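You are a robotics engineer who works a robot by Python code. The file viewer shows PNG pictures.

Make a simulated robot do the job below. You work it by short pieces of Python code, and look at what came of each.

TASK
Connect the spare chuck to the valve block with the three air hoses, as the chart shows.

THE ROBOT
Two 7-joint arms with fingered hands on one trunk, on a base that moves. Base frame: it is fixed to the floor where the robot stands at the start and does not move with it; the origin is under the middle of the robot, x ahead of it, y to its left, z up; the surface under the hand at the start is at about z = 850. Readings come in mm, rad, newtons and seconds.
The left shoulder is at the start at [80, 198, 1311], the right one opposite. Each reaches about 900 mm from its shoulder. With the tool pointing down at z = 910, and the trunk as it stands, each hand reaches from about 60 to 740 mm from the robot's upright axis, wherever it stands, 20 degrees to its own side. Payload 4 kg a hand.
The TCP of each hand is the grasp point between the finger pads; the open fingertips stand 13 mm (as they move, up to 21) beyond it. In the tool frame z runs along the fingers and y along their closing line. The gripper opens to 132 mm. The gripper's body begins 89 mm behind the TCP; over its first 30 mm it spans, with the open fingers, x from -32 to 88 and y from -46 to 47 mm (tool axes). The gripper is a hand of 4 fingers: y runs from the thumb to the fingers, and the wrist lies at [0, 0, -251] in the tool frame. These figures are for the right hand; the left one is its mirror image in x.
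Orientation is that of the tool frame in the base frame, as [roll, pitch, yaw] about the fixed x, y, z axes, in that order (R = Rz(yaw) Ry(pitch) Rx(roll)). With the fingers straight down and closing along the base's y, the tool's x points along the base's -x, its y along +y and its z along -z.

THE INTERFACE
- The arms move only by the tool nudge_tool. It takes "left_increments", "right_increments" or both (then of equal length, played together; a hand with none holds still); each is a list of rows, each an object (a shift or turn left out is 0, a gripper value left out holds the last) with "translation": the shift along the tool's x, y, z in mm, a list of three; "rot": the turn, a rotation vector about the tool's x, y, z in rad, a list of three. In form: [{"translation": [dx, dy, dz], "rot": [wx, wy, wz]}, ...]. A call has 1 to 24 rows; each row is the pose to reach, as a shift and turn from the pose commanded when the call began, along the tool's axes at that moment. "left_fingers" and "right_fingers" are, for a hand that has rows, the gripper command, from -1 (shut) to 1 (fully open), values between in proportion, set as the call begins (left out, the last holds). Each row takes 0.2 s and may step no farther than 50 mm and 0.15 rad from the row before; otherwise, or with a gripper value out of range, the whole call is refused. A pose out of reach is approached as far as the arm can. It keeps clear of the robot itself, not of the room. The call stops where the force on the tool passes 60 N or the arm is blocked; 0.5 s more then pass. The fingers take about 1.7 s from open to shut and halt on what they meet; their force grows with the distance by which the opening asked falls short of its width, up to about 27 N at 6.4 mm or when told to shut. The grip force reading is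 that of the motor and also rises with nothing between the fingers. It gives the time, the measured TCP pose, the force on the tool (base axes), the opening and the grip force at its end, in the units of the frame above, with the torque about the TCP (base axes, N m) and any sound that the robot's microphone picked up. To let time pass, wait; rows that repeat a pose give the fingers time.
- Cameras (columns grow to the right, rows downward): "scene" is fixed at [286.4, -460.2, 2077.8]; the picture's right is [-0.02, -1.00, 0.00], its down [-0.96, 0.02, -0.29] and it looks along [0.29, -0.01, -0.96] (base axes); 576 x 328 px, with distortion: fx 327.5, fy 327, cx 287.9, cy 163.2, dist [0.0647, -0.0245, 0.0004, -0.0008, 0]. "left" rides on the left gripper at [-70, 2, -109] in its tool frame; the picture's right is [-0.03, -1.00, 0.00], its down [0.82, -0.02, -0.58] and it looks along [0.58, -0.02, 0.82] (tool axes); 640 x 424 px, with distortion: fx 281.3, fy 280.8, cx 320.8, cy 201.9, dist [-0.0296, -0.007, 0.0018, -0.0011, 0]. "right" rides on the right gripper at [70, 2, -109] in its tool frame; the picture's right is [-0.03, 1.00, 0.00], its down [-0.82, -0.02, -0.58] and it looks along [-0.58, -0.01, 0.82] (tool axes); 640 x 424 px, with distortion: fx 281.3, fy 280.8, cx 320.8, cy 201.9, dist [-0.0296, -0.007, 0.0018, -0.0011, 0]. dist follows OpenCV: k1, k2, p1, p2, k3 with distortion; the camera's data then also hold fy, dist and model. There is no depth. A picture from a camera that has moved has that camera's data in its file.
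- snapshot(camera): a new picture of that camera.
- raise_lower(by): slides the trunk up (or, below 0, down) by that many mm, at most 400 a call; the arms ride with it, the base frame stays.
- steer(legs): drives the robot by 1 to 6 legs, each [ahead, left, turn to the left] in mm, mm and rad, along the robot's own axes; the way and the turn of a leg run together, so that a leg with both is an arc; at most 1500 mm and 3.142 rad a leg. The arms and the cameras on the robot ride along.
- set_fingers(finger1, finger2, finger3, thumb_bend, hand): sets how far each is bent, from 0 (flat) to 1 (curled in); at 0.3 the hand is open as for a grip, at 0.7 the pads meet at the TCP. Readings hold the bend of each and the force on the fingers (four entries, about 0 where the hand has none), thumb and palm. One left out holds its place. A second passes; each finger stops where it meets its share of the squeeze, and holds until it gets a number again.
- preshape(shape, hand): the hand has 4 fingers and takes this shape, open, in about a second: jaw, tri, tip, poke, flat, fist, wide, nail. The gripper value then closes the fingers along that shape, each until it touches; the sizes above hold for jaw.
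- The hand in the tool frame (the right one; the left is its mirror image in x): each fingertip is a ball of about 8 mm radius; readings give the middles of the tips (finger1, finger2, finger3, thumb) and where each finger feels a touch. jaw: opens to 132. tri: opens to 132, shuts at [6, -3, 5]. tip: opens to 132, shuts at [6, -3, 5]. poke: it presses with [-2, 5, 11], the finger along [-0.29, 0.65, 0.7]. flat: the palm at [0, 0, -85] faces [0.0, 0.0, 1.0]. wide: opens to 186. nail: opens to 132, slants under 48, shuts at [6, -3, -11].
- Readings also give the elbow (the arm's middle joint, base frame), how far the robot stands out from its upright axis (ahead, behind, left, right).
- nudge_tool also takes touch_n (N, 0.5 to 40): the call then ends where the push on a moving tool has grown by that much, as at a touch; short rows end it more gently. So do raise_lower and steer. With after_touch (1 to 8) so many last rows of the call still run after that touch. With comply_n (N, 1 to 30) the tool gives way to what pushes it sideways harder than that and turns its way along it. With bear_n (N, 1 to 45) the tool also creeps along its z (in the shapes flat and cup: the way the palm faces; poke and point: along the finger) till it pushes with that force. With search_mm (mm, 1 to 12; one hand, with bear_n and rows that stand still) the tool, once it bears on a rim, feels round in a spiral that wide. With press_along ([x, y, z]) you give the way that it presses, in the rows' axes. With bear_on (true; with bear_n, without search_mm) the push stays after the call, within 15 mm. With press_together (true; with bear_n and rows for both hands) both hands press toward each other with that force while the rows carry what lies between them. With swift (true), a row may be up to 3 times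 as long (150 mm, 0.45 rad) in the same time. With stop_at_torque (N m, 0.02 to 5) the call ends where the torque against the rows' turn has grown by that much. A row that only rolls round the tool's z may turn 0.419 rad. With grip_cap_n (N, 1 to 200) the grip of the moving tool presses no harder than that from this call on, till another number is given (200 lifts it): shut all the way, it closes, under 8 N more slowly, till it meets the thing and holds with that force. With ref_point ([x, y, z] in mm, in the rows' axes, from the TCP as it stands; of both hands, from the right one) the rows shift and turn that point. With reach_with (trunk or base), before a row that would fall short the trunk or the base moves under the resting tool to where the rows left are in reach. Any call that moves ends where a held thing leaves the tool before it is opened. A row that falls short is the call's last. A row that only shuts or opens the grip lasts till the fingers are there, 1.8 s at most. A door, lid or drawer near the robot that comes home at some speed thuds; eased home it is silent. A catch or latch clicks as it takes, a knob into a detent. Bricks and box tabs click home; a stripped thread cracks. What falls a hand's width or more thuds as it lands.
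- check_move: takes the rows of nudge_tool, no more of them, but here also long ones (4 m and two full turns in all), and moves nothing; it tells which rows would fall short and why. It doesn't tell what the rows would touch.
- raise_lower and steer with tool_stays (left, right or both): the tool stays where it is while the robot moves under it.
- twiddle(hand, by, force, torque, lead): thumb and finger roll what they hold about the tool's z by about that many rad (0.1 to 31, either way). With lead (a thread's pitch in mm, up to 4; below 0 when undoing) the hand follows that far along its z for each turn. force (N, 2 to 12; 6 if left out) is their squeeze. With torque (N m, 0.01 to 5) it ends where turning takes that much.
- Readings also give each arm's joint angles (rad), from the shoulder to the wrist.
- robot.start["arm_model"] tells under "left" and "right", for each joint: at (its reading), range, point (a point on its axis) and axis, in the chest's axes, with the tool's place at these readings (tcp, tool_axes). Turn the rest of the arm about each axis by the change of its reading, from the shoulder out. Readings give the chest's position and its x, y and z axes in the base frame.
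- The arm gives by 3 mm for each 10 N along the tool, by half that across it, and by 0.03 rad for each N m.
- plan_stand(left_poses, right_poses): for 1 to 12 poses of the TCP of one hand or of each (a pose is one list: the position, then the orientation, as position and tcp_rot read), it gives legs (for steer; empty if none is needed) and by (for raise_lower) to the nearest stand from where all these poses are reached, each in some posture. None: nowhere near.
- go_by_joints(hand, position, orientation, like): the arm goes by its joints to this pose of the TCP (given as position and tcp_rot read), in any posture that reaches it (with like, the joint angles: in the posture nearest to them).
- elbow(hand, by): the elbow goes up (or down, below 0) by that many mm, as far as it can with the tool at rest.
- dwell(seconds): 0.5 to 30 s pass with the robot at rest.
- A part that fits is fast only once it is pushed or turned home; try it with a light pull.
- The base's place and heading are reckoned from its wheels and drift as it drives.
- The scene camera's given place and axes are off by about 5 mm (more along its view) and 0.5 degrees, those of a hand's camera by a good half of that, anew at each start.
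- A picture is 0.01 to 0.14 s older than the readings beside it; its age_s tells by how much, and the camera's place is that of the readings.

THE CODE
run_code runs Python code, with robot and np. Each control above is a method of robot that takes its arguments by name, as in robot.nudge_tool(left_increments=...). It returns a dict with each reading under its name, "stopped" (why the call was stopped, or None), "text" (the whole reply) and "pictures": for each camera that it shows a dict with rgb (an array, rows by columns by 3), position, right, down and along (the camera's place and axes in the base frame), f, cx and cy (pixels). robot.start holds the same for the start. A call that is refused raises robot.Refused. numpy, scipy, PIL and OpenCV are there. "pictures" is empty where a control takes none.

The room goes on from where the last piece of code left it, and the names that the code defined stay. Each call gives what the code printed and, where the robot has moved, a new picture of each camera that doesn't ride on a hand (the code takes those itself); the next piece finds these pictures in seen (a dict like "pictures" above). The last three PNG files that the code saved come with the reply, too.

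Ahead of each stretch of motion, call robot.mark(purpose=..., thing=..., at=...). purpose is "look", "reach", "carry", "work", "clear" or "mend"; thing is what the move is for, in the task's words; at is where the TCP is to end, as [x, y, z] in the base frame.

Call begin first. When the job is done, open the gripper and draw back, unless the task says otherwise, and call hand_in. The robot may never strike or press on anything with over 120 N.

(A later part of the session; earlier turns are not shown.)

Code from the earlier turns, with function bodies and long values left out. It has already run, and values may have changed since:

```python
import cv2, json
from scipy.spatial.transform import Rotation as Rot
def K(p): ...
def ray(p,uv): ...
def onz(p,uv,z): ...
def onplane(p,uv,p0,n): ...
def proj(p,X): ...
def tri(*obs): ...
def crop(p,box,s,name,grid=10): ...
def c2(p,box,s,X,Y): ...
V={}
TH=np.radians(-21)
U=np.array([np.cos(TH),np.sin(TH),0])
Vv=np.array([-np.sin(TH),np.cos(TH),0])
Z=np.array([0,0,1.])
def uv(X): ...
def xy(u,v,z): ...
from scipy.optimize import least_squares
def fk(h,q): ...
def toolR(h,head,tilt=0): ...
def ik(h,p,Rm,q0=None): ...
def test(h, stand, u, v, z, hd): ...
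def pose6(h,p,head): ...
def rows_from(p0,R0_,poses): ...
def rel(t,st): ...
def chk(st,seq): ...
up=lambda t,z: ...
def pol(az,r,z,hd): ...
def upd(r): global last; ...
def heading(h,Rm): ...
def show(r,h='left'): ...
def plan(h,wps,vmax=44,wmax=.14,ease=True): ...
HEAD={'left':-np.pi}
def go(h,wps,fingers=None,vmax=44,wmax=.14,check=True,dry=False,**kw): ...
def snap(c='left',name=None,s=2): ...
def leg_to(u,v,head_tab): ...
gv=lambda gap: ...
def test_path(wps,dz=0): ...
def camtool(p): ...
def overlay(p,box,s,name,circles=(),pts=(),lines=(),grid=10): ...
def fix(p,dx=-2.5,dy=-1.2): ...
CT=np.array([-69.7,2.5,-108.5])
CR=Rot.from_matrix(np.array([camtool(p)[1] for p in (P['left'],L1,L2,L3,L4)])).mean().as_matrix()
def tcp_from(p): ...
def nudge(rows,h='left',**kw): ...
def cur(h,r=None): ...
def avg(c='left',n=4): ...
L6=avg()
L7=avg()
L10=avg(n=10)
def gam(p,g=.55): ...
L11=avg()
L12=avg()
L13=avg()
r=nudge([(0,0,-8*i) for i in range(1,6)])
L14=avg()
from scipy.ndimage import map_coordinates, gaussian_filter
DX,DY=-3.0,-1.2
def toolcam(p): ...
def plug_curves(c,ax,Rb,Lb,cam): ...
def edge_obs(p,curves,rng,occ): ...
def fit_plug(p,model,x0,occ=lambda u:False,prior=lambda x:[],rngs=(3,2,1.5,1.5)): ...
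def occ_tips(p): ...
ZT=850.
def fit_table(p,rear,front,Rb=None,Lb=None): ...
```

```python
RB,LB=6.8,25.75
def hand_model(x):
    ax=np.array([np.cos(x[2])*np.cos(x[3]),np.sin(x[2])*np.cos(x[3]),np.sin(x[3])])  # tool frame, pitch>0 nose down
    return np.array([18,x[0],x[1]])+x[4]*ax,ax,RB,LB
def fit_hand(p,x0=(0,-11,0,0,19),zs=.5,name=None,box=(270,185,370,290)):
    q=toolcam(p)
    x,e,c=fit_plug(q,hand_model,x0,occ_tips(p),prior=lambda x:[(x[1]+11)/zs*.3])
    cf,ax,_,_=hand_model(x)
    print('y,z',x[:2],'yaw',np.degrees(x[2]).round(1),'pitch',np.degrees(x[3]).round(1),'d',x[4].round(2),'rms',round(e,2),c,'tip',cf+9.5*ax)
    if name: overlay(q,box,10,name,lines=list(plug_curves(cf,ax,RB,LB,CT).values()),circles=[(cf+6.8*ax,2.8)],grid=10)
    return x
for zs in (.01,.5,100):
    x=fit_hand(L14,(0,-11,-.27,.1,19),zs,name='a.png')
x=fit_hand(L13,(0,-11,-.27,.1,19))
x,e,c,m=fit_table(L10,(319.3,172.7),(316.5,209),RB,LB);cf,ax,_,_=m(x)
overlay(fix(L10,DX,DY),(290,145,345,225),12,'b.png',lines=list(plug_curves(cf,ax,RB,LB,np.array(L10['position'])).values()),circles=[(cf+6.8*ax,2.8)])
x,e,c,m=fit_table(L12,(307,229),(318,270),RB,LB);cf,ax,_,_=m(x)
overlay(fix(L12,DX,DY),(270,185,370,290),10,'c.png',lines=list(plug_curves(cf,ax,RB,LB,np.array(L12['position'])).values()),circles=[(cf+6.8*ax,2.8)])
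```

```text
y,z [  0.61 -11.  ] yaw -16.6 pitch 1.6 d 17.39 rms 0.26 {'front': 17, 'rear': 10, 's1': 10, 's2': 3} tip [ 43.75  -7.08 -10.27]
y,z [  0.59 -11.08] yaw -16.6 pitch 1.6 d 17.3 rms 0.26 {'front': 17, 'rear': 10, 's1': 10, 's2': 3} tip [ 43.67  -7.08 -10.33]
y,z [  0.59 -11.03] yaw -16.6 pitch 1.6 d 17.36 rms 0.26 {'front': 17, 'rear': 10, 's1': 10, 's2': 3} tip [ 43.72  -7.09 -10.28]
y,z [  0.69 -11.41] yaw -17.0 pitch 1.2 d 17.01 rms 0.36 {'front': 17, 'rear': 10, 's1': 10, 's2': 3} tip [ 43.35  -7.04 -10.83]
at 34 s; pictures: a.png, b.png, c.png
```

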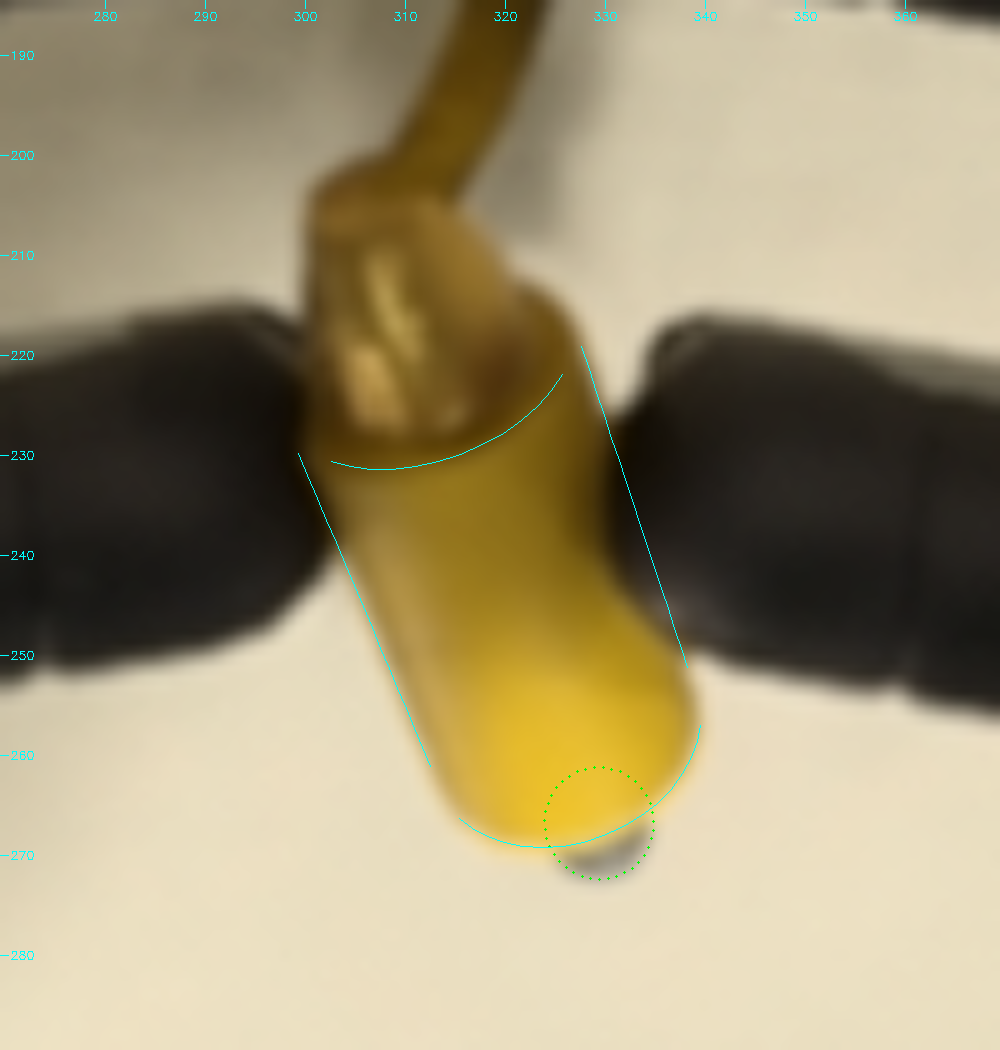

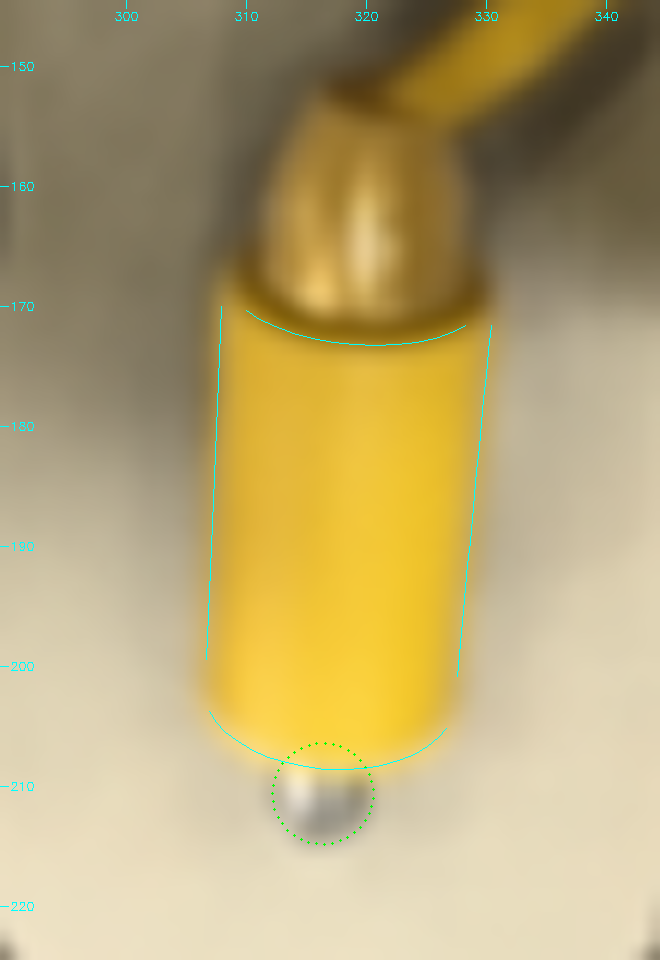

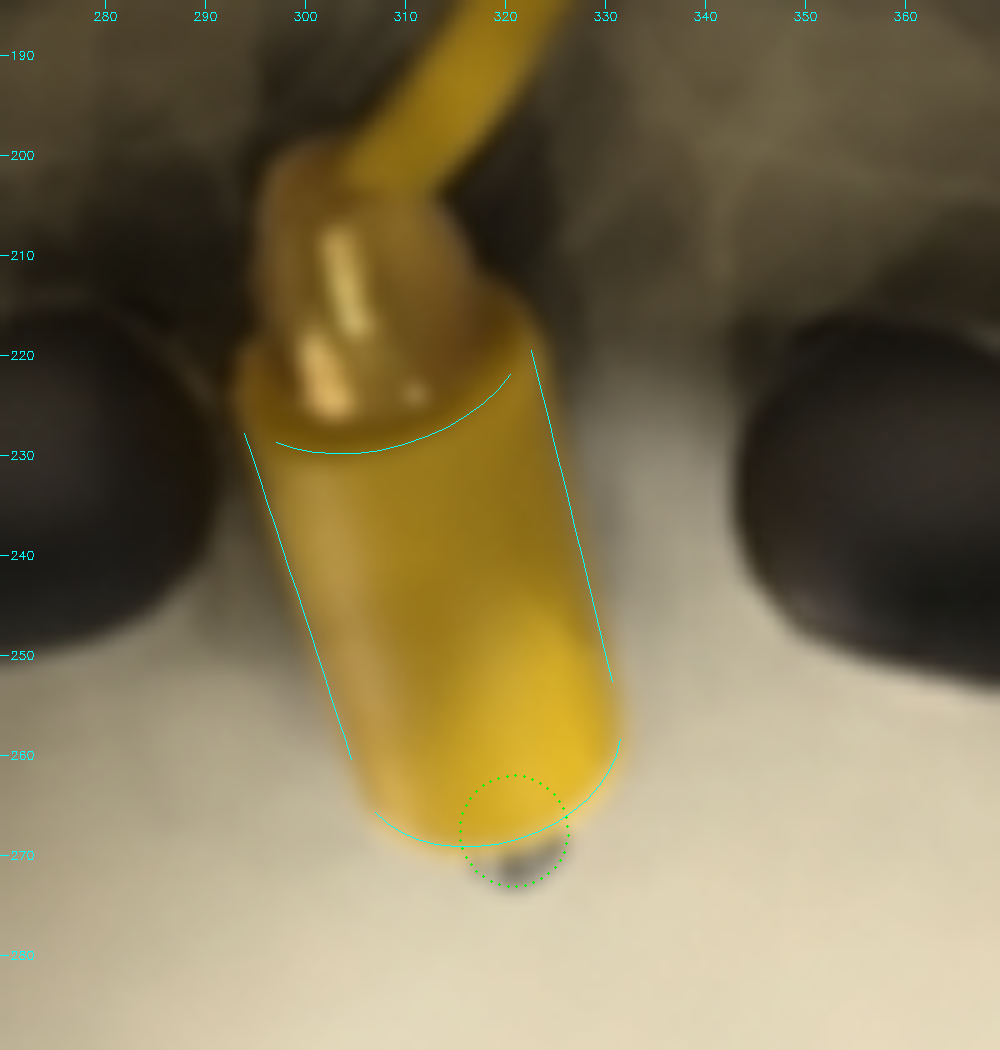

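```python
def tcp_for(port,tip_tool,head,s,dz=0,dv=0):
    Rm=toolR('left',head);return np.array(port)-s*U+dz*Z+dv*Vv-Rm@np.array(tip_tool)
tipT=np.array([43.7,-7.1,-9.8]);hI=TH+np.radians(-16.6)
W1=tcp_for(V[1],tipT,hI,70,dz=22);print(uv(W1))
t,Rm=cur('left')
robot.mark(purpose='carry',thing='yellow hose to valve 1',at=tcp_for(V[1],tipT,hI,-9).tolist())
r=go('left',[(xy(665,-10,905),np.radians(-105)),(W1,hI)],wmax=.13)
L15=avg();print(L15['tcp'][0]);crop(L15,(0,0,640,424),2,'a.png',0);crop(L15,(260,190,440,370),6,'b.png')
x=fit_hand(L15,(0,-11,-.27,.03,17.4))
```

```text
[736.32  49.88 902.82]
t 38.3 stopped None pos [ 704.5 -218.6  903.8] uvz [736.05  48.39 903.8 ] head -37.87 z-axis [-0.001, 0.002, -1.0]
   F [0.3, 0.4, -0.2] T [0.02, 0.0, -0.01] gap 3.7 grip 4.7 ff [0.1, 4.3, 3.5, 0.1, 0.0, 0.0]
   tips [[-18.2, 4.5, -9.6], [18.1, 14.2, -10.7], [18.1, -13.3, -11.2], [-18.3, -8.9, -9.9]] q [0.34, 0.119, 0.625, 1.141, 2.22, 2.41, -0.164]
    ['left_touch: [-, [16.9, 8.0, -11.0], [19.7, -7.1, -9.4], -]', "left joints allow a turn about the tool's z of: [2.967, -3.316]", 'trunk travel left (down, up): [-771.0, 69.0]', 'robot x, y, heading: [134.2, -470.1, -0.184]', 'chest position: [136.1, -471.5, 1361.2]']
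[ 703.43 -216.41  903.36]
y,z [  0.55 -10.41] yaw -16.7 pitch 1.6 d 17.63 rms 0.36 {'front': 17, 'rear': 10, 's1': 10, 's2': 3} tip [43.98 -7.24 -9.67]
at 38 s; pictures: scene, a.png, b.png
```

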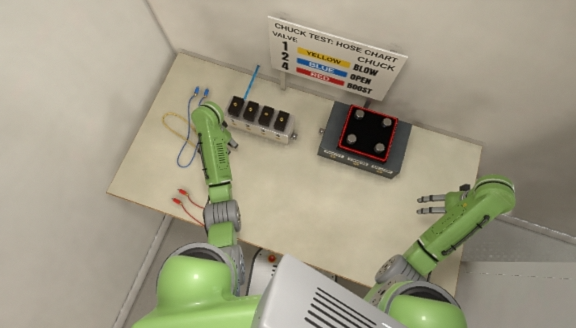

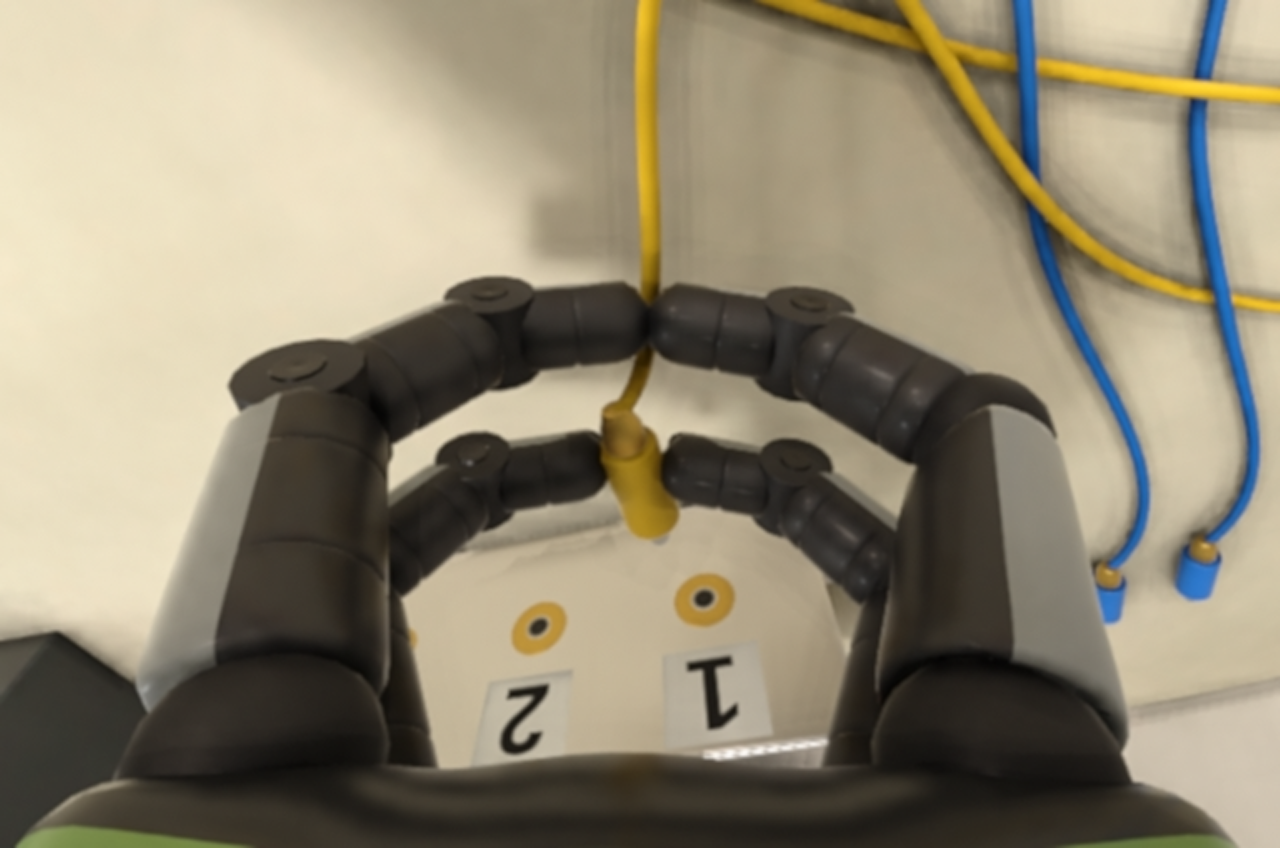

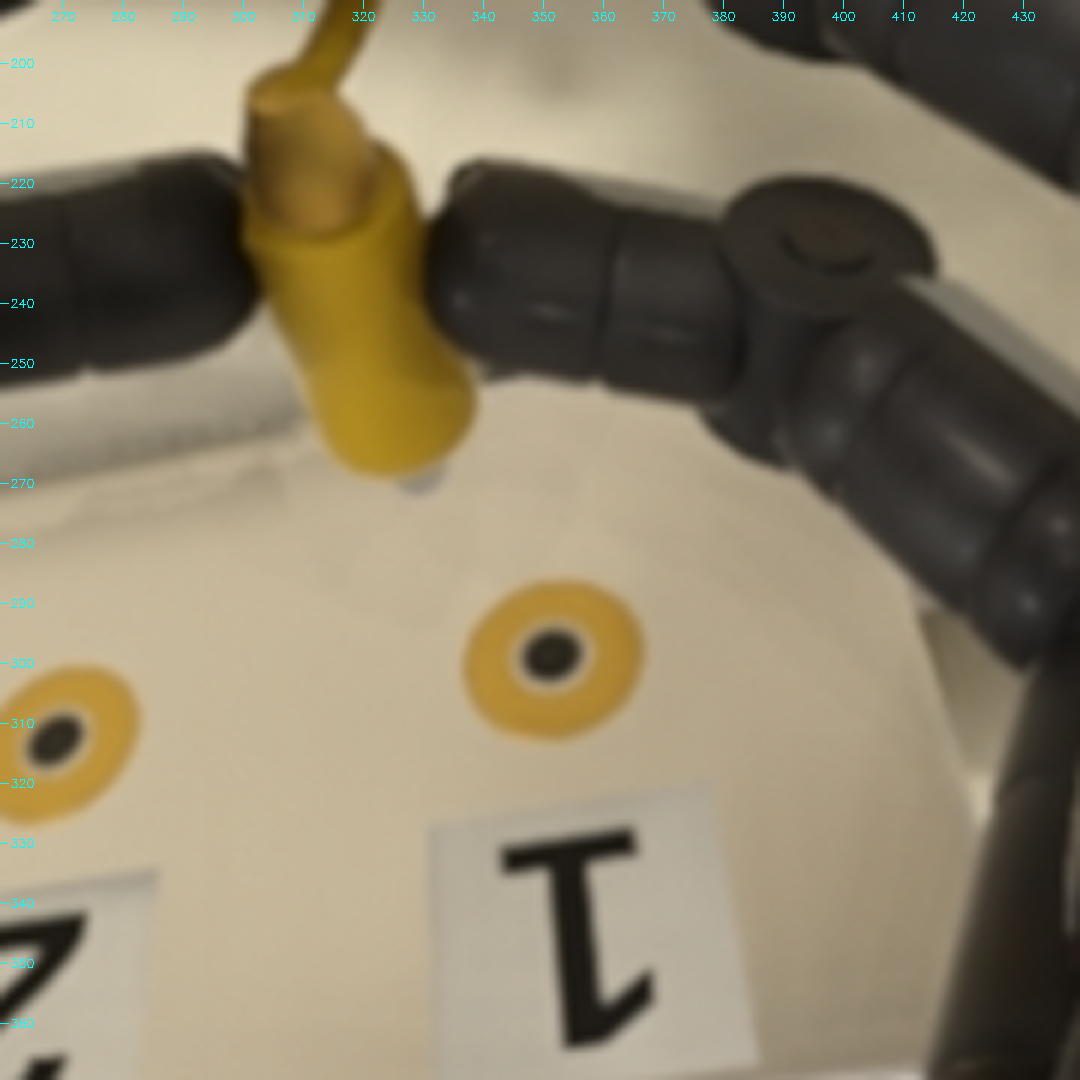

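```python
def ring_edges(p,c_px,r_px,excl=lambda u:False):
    """sub-pixel outer edge of the orange ring"""
    img=p['rgb'].astype(float);o=(img[...,0]-img[...,2])/(img[...,0]+img[...,2]+20)
    pts=[]
    for a in np.linspace(0,2*np.pi,72,endpoint=False):
        d=np.array([np.cos(a),np.sin(a)]);ss=np.arange(r_px*.6,r_px*1.45,.1);q=np.array(c_px)+ss[:,None]*d
        pr=gaussian_filter(map_coordinates(o,[q[:,1],q[:,0]],order=1),4,mode='nearest');g=-np.gradient(pr);j=np.argmax(g)
        if 0<j<len(ss)-1 and g[j]>.004 and not excl(q[j]): pts.append(q[j])
    return np.array(pts)
def ring_res(p,pts,C,rad,n=None):
    n=U if n is None else n
    q=fix(p,DX,DY);nn=cv2.undistortPoints(pts[:,None,:].astype(float),K(q),np.array(q['dist'],float))[:,0]
    d=nn[:,:1]*q['right']+nn[:,1:]*q['down']+q['along'];o=np.array(q['position'])
    X=o+d*(((C-o)@n)/(d@n))[:,None];return np.linalg.norm(X-C,axis=1)-rad
def ring_px(p,c_px,r_px,excl=lambda u:False):
    """returns the pixel of the true ring centre, and ratio radius/range"""
    pts=ring_edges(p,c_px,r_px,excl);q=fix(p,DX,DY)
    C0=onplane(q,c_px,845*U,U)
    s=least_squares(lambda x:ring_res(p,pts,xy(845,x[0],x[1]),x[2]),[C0@Vv,C0[2],11],loss='cauchy',f_scale=.15)
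    C=xy(845,*s.x[:2]);return proj(q,C)[0],s.x[2]/np.linalg.norm(C-q['position']),np.median(np.abs(s.fun)),len(pts)
q=fix(L15,DX,DY)
for c in [(351.5,299),(268.7,312.8)]:
    u,k,e,n=ring_px(L15,c,14);print(u,k,e,n)
    for z in (889,891,893):
        X=onz(q,u,z);print('   ',uv(X),'R',k*np.linalg.norm(X-q['position']))
print('foot of face',[uv(onz(q,u,850)) for u in [(262,271),(305,262.5),(230,277)]])
```

```text
[351.67 299.07] 0.04907478834755298 0.06467589034596433 72
    [839.46  45.66 889.  ] R 10.445356361261561
    [836.67  46.01 891.  ] R 10.275788887864458
    [833.87  46.36 893.  ] R 10.106221414467353
[269.02 313.27] 0.045147689232225695 0.11126502292008311 72
    [839.94 -17.21 889.  ] R 10.310636909715319
    [837.14 -15.83 891.  ] R 10.14325644040176
    [834.34 -14.46 893.  ] R 9.975875971088199
foot of face [array([835.06, -27.46, 850.  ]), array([834.75,  11.  , 850.  ]), array([834.97, -57.34, 850.  ])]
at 38 s; pictures: none, as the robot has not moved
```

```python
PT=xy(835.2,46.2,892.1);tipT=np.array([43.8,-7.15,-9.8])
r=go('left',[(tcp_for(PT,tipT,hI,14),hI)],vmax=16)
L16=avg();print(uv(L16['tcp'][0]));crop(L16,(270,190,400,320),8,'b.png')
x=fit_hand(L16,(0,-11,-.27,.03,17.4))
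```

```text
t 39.4 stopped None pos [ 745.8 -231.4  883. ] uvz [779.19  51.24 883.  ] head -37.87 z-axis [0.003, -0.003, -1.0]
   F [0.2, 0.3, 0.3] T [0.0, 0.01, 0.0] gap 3.7 grip 5.2 ff [0.0, 4.2, 3.5, 0.0, 0.0, 0.0]
   tips [[-18.2, 4.5, -9.6], [17.5, 12.8, -10.6], [18.1, -13.3, -11.2], [-18.3, -8.9, -9.9]] q [0.305, 0.307, 0.454, 1.025, 2.351, 2.229, -0.005]
    ['left_touch: [-, [17.6, 7.5, -11.0], [19.9, -6.8, -9.3], -]', "left joints allow a turn about the tool's z of: [3.142, -2.967]", 'trunk travel left (down, up): [-771.0, 69.0]', 'robot x, y, heading: [134.2, -470.1, -0.184]', 'chest position: [136.6, -471.6, 1361.2]']
[777.2   50.97 883.31]
y,z [  0.5  -10.66] yaw -16.6 pitch 2.3 d 17.29 rms 0.31 {'front': 17, 'rear': 9, 's1': 9, 's2': 3} tip [43.66 -7.13 -9.59]
at 39 s; pictures: scene, b.png
```

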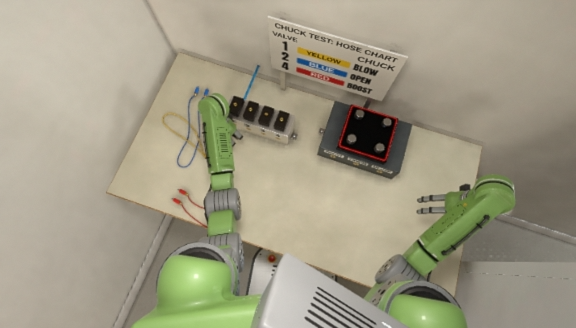

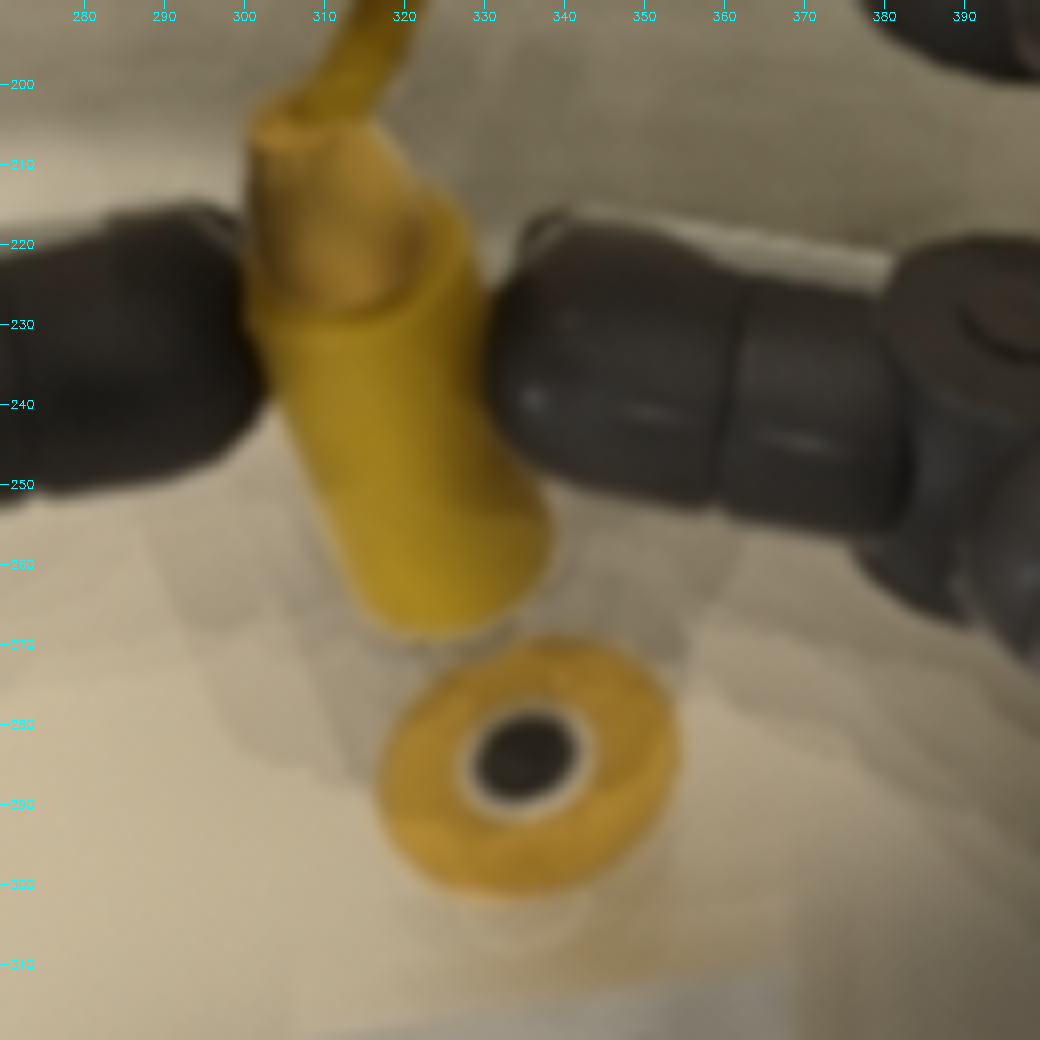

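```python
u15,k15,_,_=ring_px(L15,(351.5,299),14)
u16,k16,e,n=ring_px(L16,(335.3,284.5),17.5,excl=lambda u:u[1]<273 and u[0]<336);print(u16,k16,e,n)
q=fix(L16,DX,DY)
for z in (890,891,892,893,894):
    X=onz(q,u16,z);X5=onz(fix(L15,DX,DY),u15,z);print(z,uv(X),'R',round(k16*np.linalg.norm(X-q['position']),2),uv(X5),round(k15*np.linalg.norm(X5-L15['position']),2))
t,Rm=L16['tcp'];print('tip',uv(t+Rm@tipT))
print('port in tool frame',[ (Rm.T@(onz(q,u16,z)-t)).round(1) for z in (891,892,893)])
```

```text
[335.51 284.68] 0.06455279805646025 0.0601001658887812 64
890 [838.34  43.96 890.  ] R 10.73 [838.06  45.84 890.  ] 10.36
891 [837.07  44.2  891.  ] R 10.62 [836.67  46.01 891.  ] 10.28
892 [835.79  44.45 892.  ] R 10.52 [835.27  46.19 892.  ] 10.19
893 [834.52  44.7  893.  ] R 10.41 [833.87  46.36 893.  ] 10.11
894 [833.24  44.95 894.  ] R 10.3 [832.47  46.54 894.  ] 10.02
tip [821.13  45.22 893.41]
port in tool frame [array([ 59.3, -10.8,  -7.3]), array([ 58. , -10.6,  -8.3]), array([ 56.8, -10.5,  -9.3])]
at 39 s; pictures: none, as the robot has not moved
```

```python
def wmove(ds,yaws=None,ref=(18,0,-11),**kw):
    """rows given as world shifts (cumulative) of the pinch point and yaw about it"""
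    t,Rm=cur('left');ref=np.array(ref,float);poses=[]
    for i,d_ in enumerate(ds):
        Rn=Rot.from_rotvec(Z*(yaws[i] if yaws is not None else 0)).as_matrix()@Rm
        poses.append((t+Rm@ref+d_-Rn@ref,Rn))
    r=upd(robot.nudge_tool(left_increments=rows_from(t,Rm,poses),**kw));show(r)
    F=np.array(r.get('left_mean force',r['left_wrist_force']));print('   F uvz',uv(F))
    HEAD['left']=heading('left',cur('left')[1]);return r
robot.mark(purpose='work',thing='yellow hose into valve 1',at=tcp_for(PT,tipT,hI,-9).tolist())
corr=-0.8*Vv-0.6*Z
r=wmove([corr*min(1,(i+1)/2)+U*s for i,s in enumerate([4,8,11,13,15,17,19,20.5])],touch_n=3)
L17=avg();print(uv(L17['tcp'][0]));crop(L17,(270,190,420,320),8,'b.png')
```

```text
t 40.8 stopped stopped in row 4 (left hand): the force on the tool changed by as much as was asked; the commanded pose now lies on the row's line, as far along as the tool got pos [ 752.9 -234.5  881.8] uvz [786.93  50.89 881.8 ] head -37.76 z-axis [0.005, -0.005, -1.0]
   F [-2.7, 1.0, 1.6] T [0.0, -0.04, -0.03] gap 3.6 grip 5.0 ff [0.0, 4.7, 3.8, 0.0, 0.0, 0.0]
   tips [[-18.2, 4.5, -9.6], [18.2, 13.6, -11.6], [18.1, -13.3, -11.2], [-18.3, -8.9, -9.9]] q [0.297, 0.342, 0.428, 1.0, 2.37, 2.201, 0.021]
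    ['left_touch: [-, [16.7, 7.9, -10.8], [20.4, -7.0, -10.0], -]', "left joints allow a turn about the tool's z of: [3.142, -2.967]", 'trunk travel left (down, up): [-771.0, 69.0]', 'robot x, y, heading: [134.2, -470.1, -0.184]', 'chest position: [136.3, -471.6, 1361.2]', "stopped in row 4 (left hand): the force on the tool changed by as much as was asked; the commanded pose now lies on the row's line, as far along as the tool got"]
   F uvz [-2.88 -0.03  1.6 ]
[786.78  52.93 882.07]
at 41 s; pictures: scene, b.png
```

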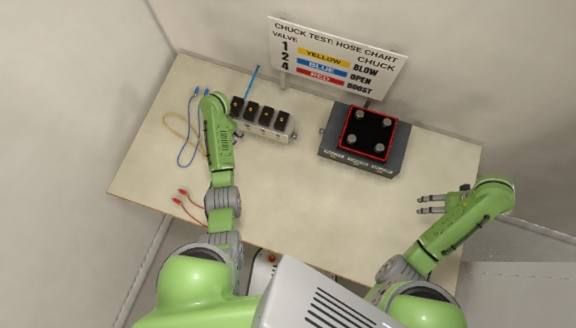

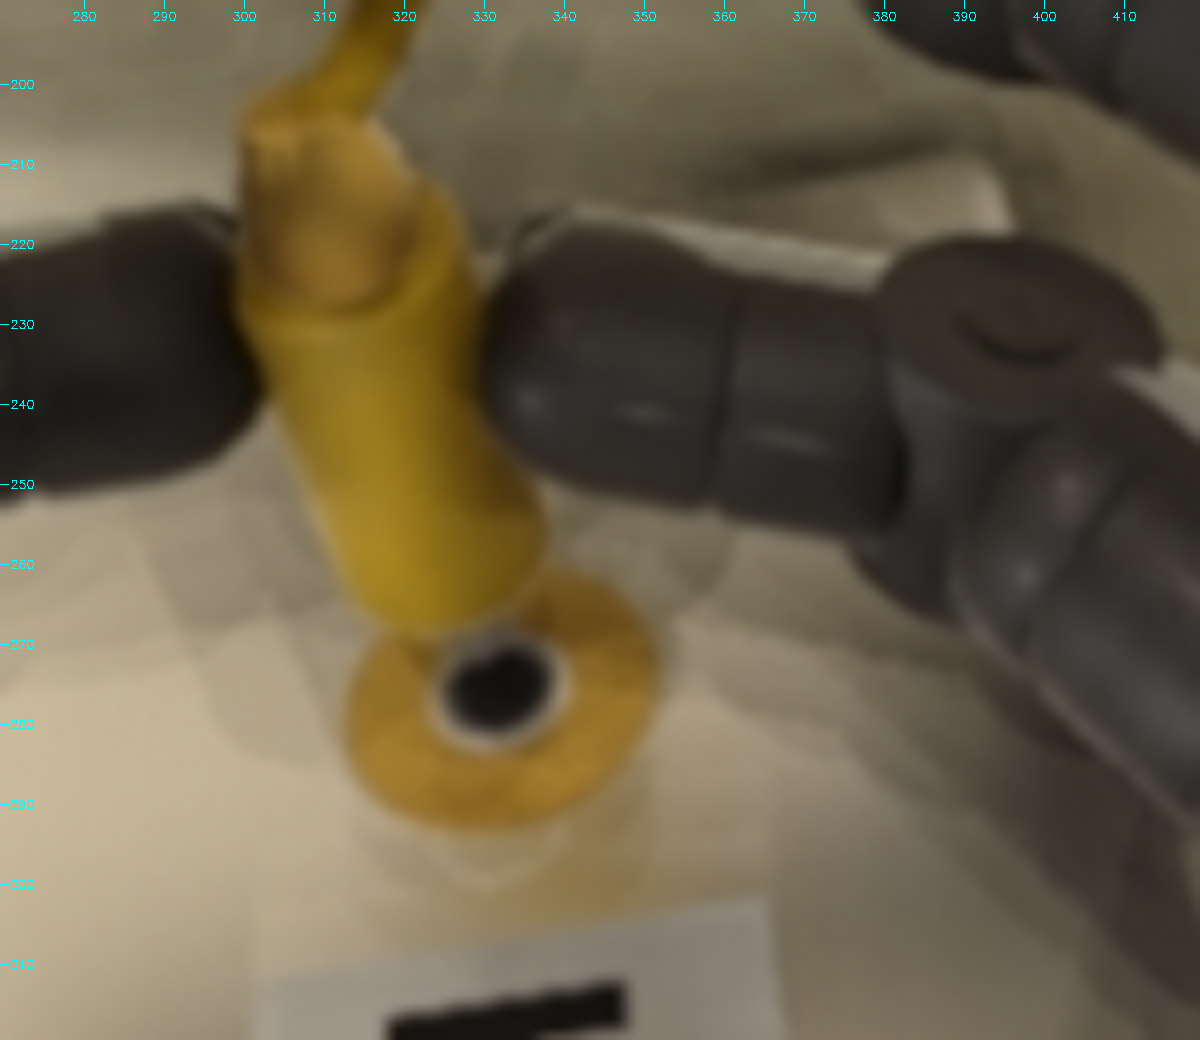

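```python
u17,k17,e,n=ring_px(L17,(332.3,276.5),18,excl=lambda u:u[1]<271 and u[0]<339);print(u17,k17,e,n)
x=fit_hand(L17,(0,-11,-.27,.03,17.4))
cf,ax,_,_=hand_model(x);qt=toolcam(L17);t,Rm=L17['tcp']
nU=Rm.T@U
for pen in (0,1):
    X=onplane(qt,u17,cf+(9.6-pen)*ax,nU);print(pen,'port-tip uvz',uv(Rm@(X-cf-9.6*ax)),'port',uv(t+Rm@X),'R',k17*np.linalg.norm(X-CT))
print(uv(tri((fix(L15,DX,DY),u15),(fix(L16,DX,DY),u16),(fix(L17,DX,DY),u17))[0]))
```

```text
[332.11 276.07] 0.06833900501724204 0.10043846794421896 53
y,z [  0.72 -10.56] yaw -18.0 pitch -0.2 d 17.41 rms 0.56 {'front': 17, 'rear': 10, 's1': 9, 's2': 4} tip [ 43.6   -7.59 -10.66]
0 port-tip uvz [-0.    0.09  3.56] port [830.75  47.78 896.59] R 10.101546109943197
1 port-tip uvz [-1.    0.29  4.4 ] port [829.75  47.98 897.43] R 10.011509379389134
[837.06  45.55 891.02]
at 41 s; pictures: none, as the robot has not moved
```

```python
r=wmove([-1.5*U+1.5*Z,-1.2*U+3.9*Z]+[U*s+3.9*Z for s in (0.5,2,3.5,5,6)],touch_n=5)
L18=avg();print(uv(L18['tcp'][0]));crop(L18,(270,190,420,320),8,'b.png')
```

```text
t 42.9 stopped stopped in row 7 (left hand): the force on the tool changed by as much as was asked; the commanded pose now lies on the row's line, as far along as the tool got pos [ 756.1 -235.1  885.5] uvz [790.13  51.48 885.5 ] head -37.76 z-axis [0.007, -0.006, -1.0]
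   F [-2.7, 1.7, -0.7] T [0.0, -0.02, 0.0] gap 3.6 grip 5.2 ff [0.0, 4.7, 4.3, 0.0, 0.1, 0.0]
   tips [[-18.2, 4.5, -9.6], [18.2, 13.6, -11.6], [18.1, -13.3, -11.2], [-18.3, -8.9, -9.9]] q [0.297, 0.354, 0.429, 0.993, 2.367, 2.206, 0.019]
    ['left_touch: [-, [16.8, 7.6, -10.5], [19.8, -6.8, -9.6], -]', "left joints allow a turn about the tool's z of: [3.142, -2.967]", 'trunk travel left (down, up): [-771.0, 69.0]', 'robot x, y, heading: [134.2, -470.1, -0.184]', 'chest position: [135.9, -471.3, 1361.2]', "stopped in row 7 (left hand): the force on the tool changed by as much as was asked; the commanded pose now lies on the row's line, as far along as the tool got"]
   F uvz [-3.13  0.62 -0.7 ]
[790.2   52.03 884.79]
at 43 s; pictures: scene, b.png
```

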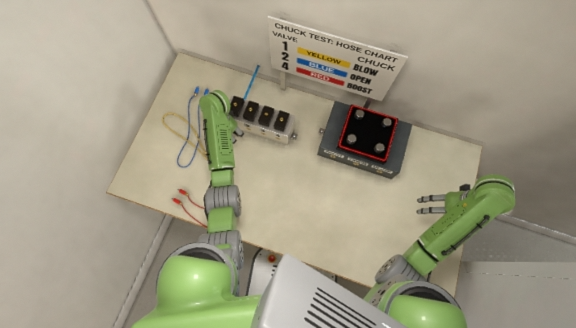

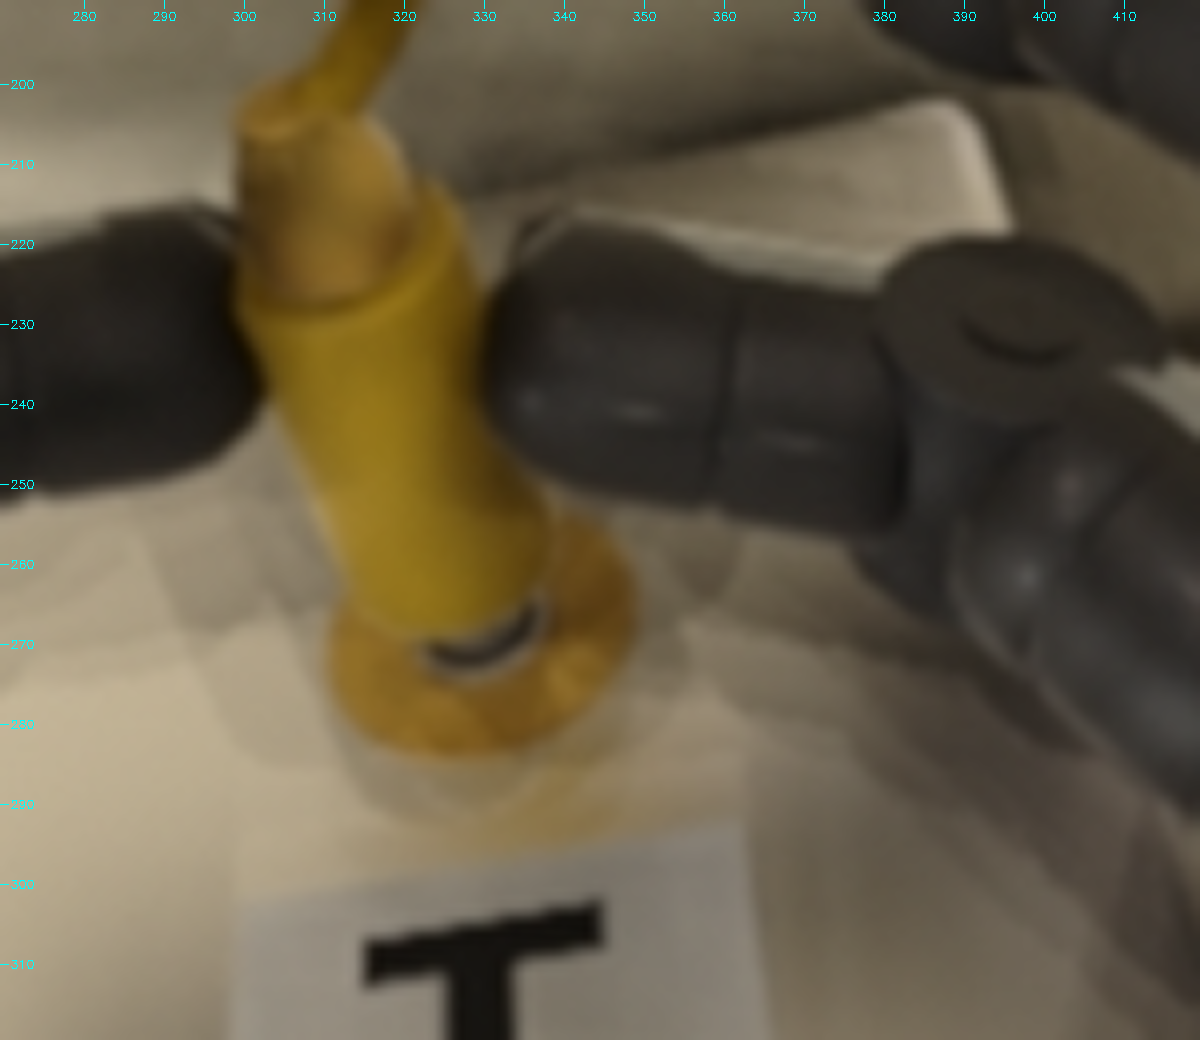

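```python
n=6
r=wmove([U*(2.0*(i+1)/n) for i in range(n)],yaws=[np.radians(13)*(i+1)/n for i in range(n)],ref=(18,.6,-11),touch_n=8)
L19=avg();print(uv(L19['tcp'][0]));crop(L19,(270,190,420,320),8,'b.png')
```

```text
t 44.5 stopped None pos [ 755.3 -240.8  884. ] uvz [791.43  45.87 884.  ] head -24.69 z-axis [0.002, -0.001, -1.0]
   F [-6.2, 0.7, 0.3] T [-0.01, -0.11, -0.06] gap 3.6 grip 4.6 ff [0.1, 5.5, 2.7, 0.0, 0.0, 0.1]
   tips [[-18.2, 4.5, -9.6], [18.2, 13.6, -11.6], [17.7, -12.2, -11.6], [-18.3, -8.9, -9.9]] q [0.283, 0.361, 0.407, 1.012, 2.353, 2.222, 0.25]
    ['left_touch: [-, [18.4, 8.3, -11.3], [19.1, -5.6, -10.7], -]', "left joints allow a turn about the tool's z of: [3.316, -2.793]", 'trunk travel left (down, up): [-771.0, 69.0]', 'robot x, y, heading: [134.2, -470.1, -0.184]', 'chest position: [132.9, -471.3, 1361.7]']
   F uvz [-6.04 -1.57  0.3 ]
[789.4   46.06 884.7 ]
at 44 s; pictures: scene, b.png
```

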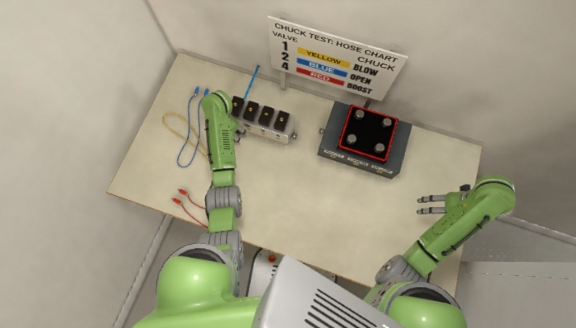

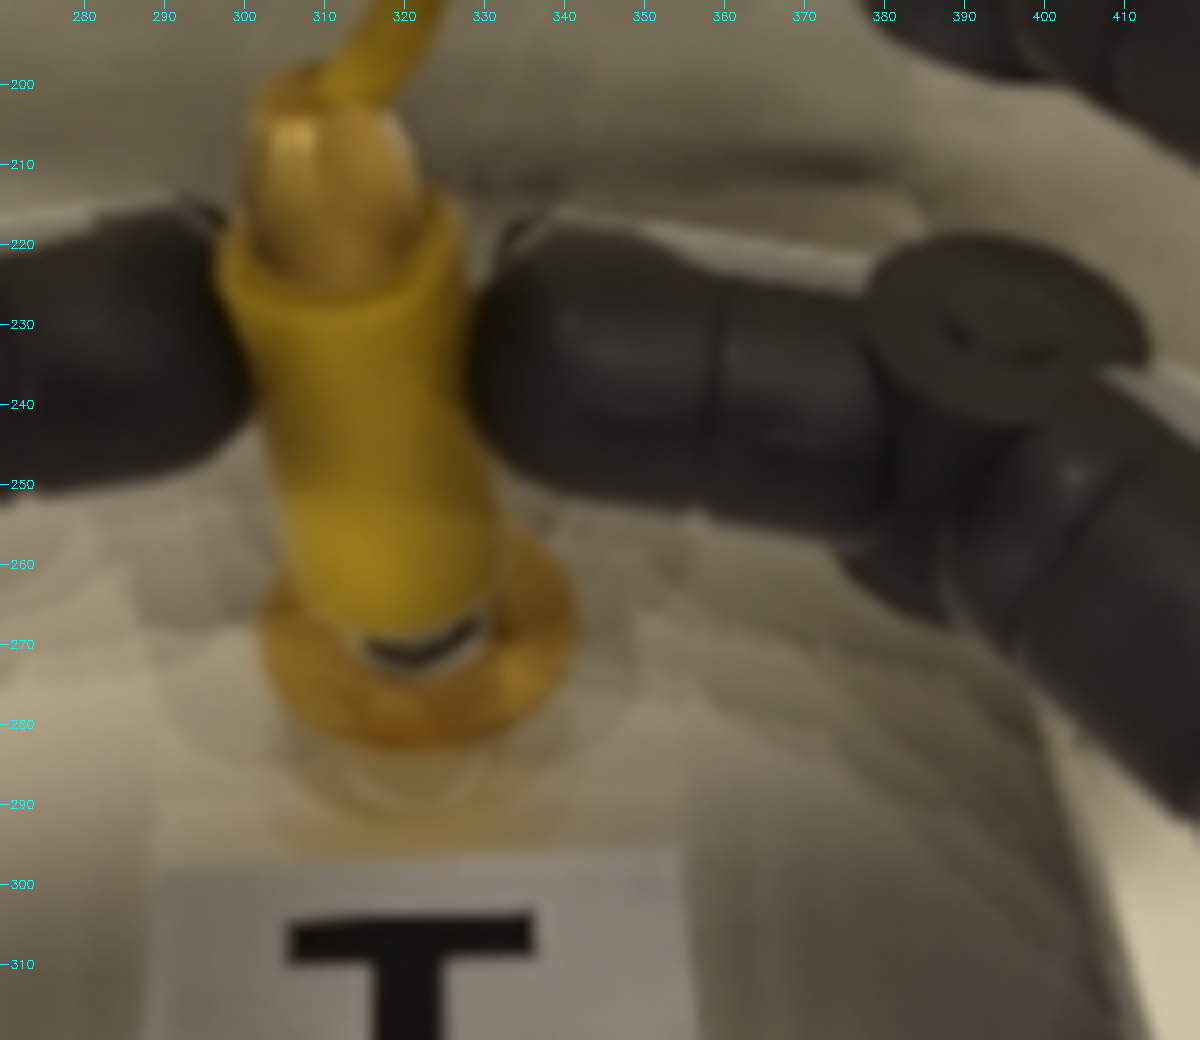

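```python
c=1.2*Vv+0.6*Z
r=wmove([c*.3,c*.7,c]+[c+U*s for s in np.arange(1,9.1,1)],left_fingers=-1,grip_cap_n=16,touch_n=14)
L20=avg();print(uv(L20['tcp'][0]));crop(L20,(270,190,420,320),8,'b.png')
```

```text
t 47.4 stopped None pos [ 761.4 -241.5  885. ] uvz [797.37  47.4  885.  ] head -24.58 z-axis [0.002, -0.001, -1.0]
   F [-11.7, 2.7, -0.2] T [-0.01, -0.15, -0.05] gap 2.6 grip 16.0 ff [0.0, 14.4, 12.8, 0.0, 0.0, 0.0]
   tips [[-18.2, 4.5, -9.6], [18.3, 13.9, -12.3], [18.1, -9.9, -13.0], [-17.9, -9.2, -10.6]] q [0.281, 0.4, 0.384, 0.981, 2.368, 2.197, 0.269]
    ['left_touch: [-, [18.1, 9.2, -10.9], [20.0, -5.0, -12.1], -]', "left joints allow a turn about the tool's z of: [3.316, -2.793]", 'trunk travel left (down, up): [-771.0, 69.0]', 'robot x, y, heading: [134.2, -470.1, -0.184]', 'chest position: [134.0, -471.6, 1362.2]', 'heard: snap']
   F uvz [-11.89  -1.67  -0.2 ]
[796.42  48.67 884.4 ]
at 47 s; pictures: scene, b.png
```

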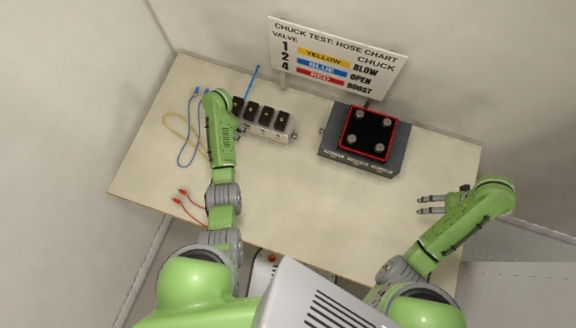

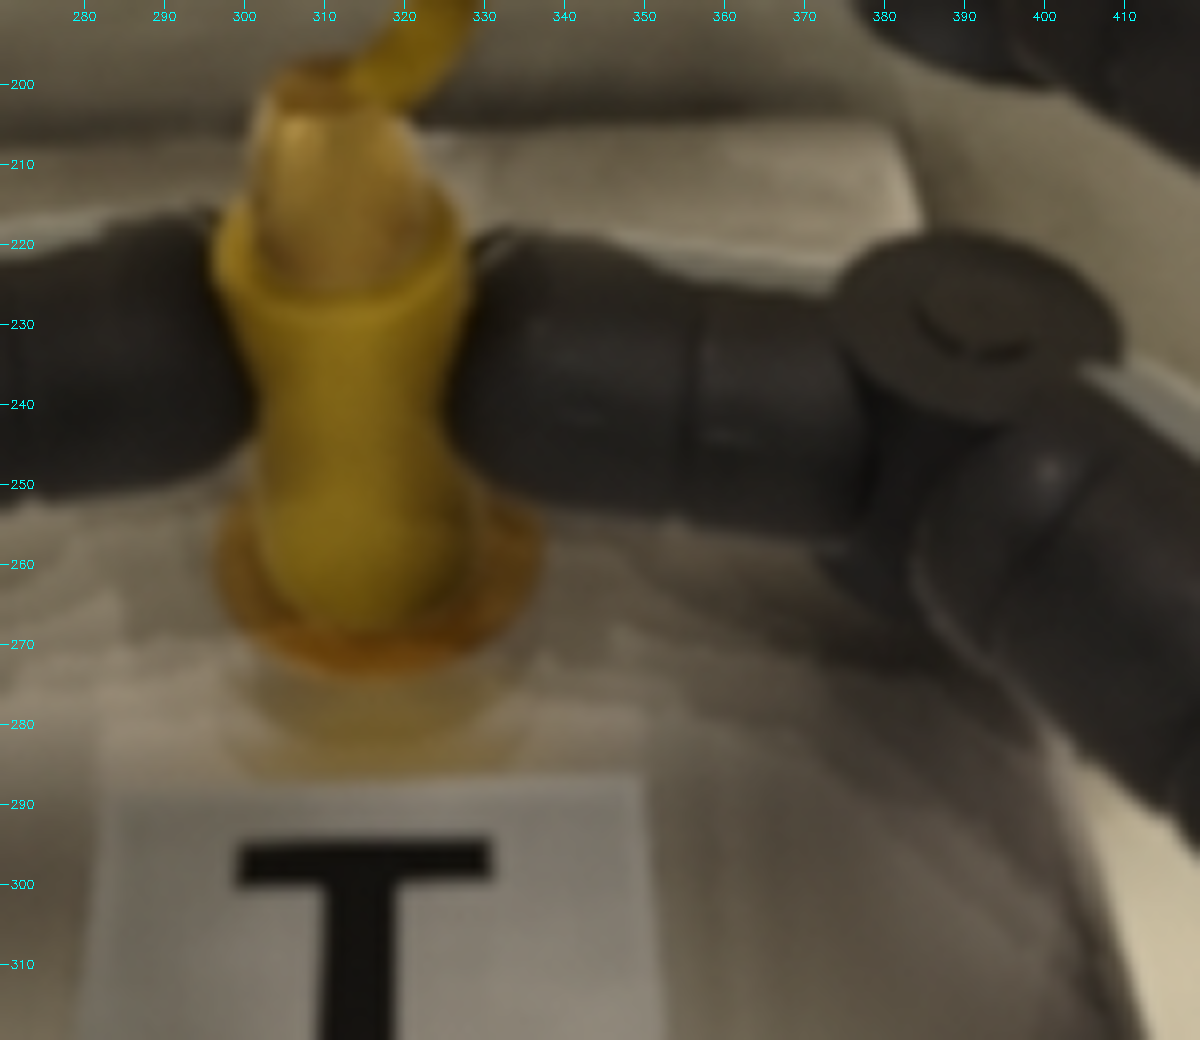

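```python
robot.mark(purpose='work',thing='yellow hose in valve 1, light pull',at=(cur('left')[0]-3*U).tolist())
r=wmove([-U*s for s in (1.2,2.4,3.4,3.4,3.4)])
L21=avg();print(uv(L21['tcp'][0]));crop(L21,(270,190,420,320),8,'b.png')
```

```text
t 48.6 stopped None pos [ 760.9 -241.6  885.1] uvz [796.94  47.13 885.1 ] head -24.58 z-axis [0.002, 0.001, -1.0]
   F [-2.4, 0.9, 0.2] T [-0.01, -0.03, -0.02] gap 2.6 grip 15.7 ff [0.0, 14.0, 13.3, 0.0, 0.1, 0.0]
   tips [[-18.2, 4.5, -9.6], [18.2, 12.7, -12.5], [18.0, -11.4, -12.2], [-17.9, -9.2, -10.6]] q [0.281, 0.389, 0.391, 0.991, 2.363, 2.204, 0.265]
    ['left_mean force: [-3.71, 1.42, -0.29]', 'left_touch: [-, [18.0, 8.3, -10.6], [20.3, -5.8, -11.4], -]', 'right_mean force: [0.1, 0.12, -0.04]', "left joints allow a turn about the tool's z of: [3.316, -2.793]", 'trunk travel left (down, up): [-771.0, 69.0]', 'robot x, y, heading: [134.3, -470.1, -0.184]', 'chest position: [135.3, -470.7, 1362.2]']
   F uvz [-3.97 -0.   -0.29]
[796.53  50.22 884.54]
at 49 s; pictures: scene, b.png
```

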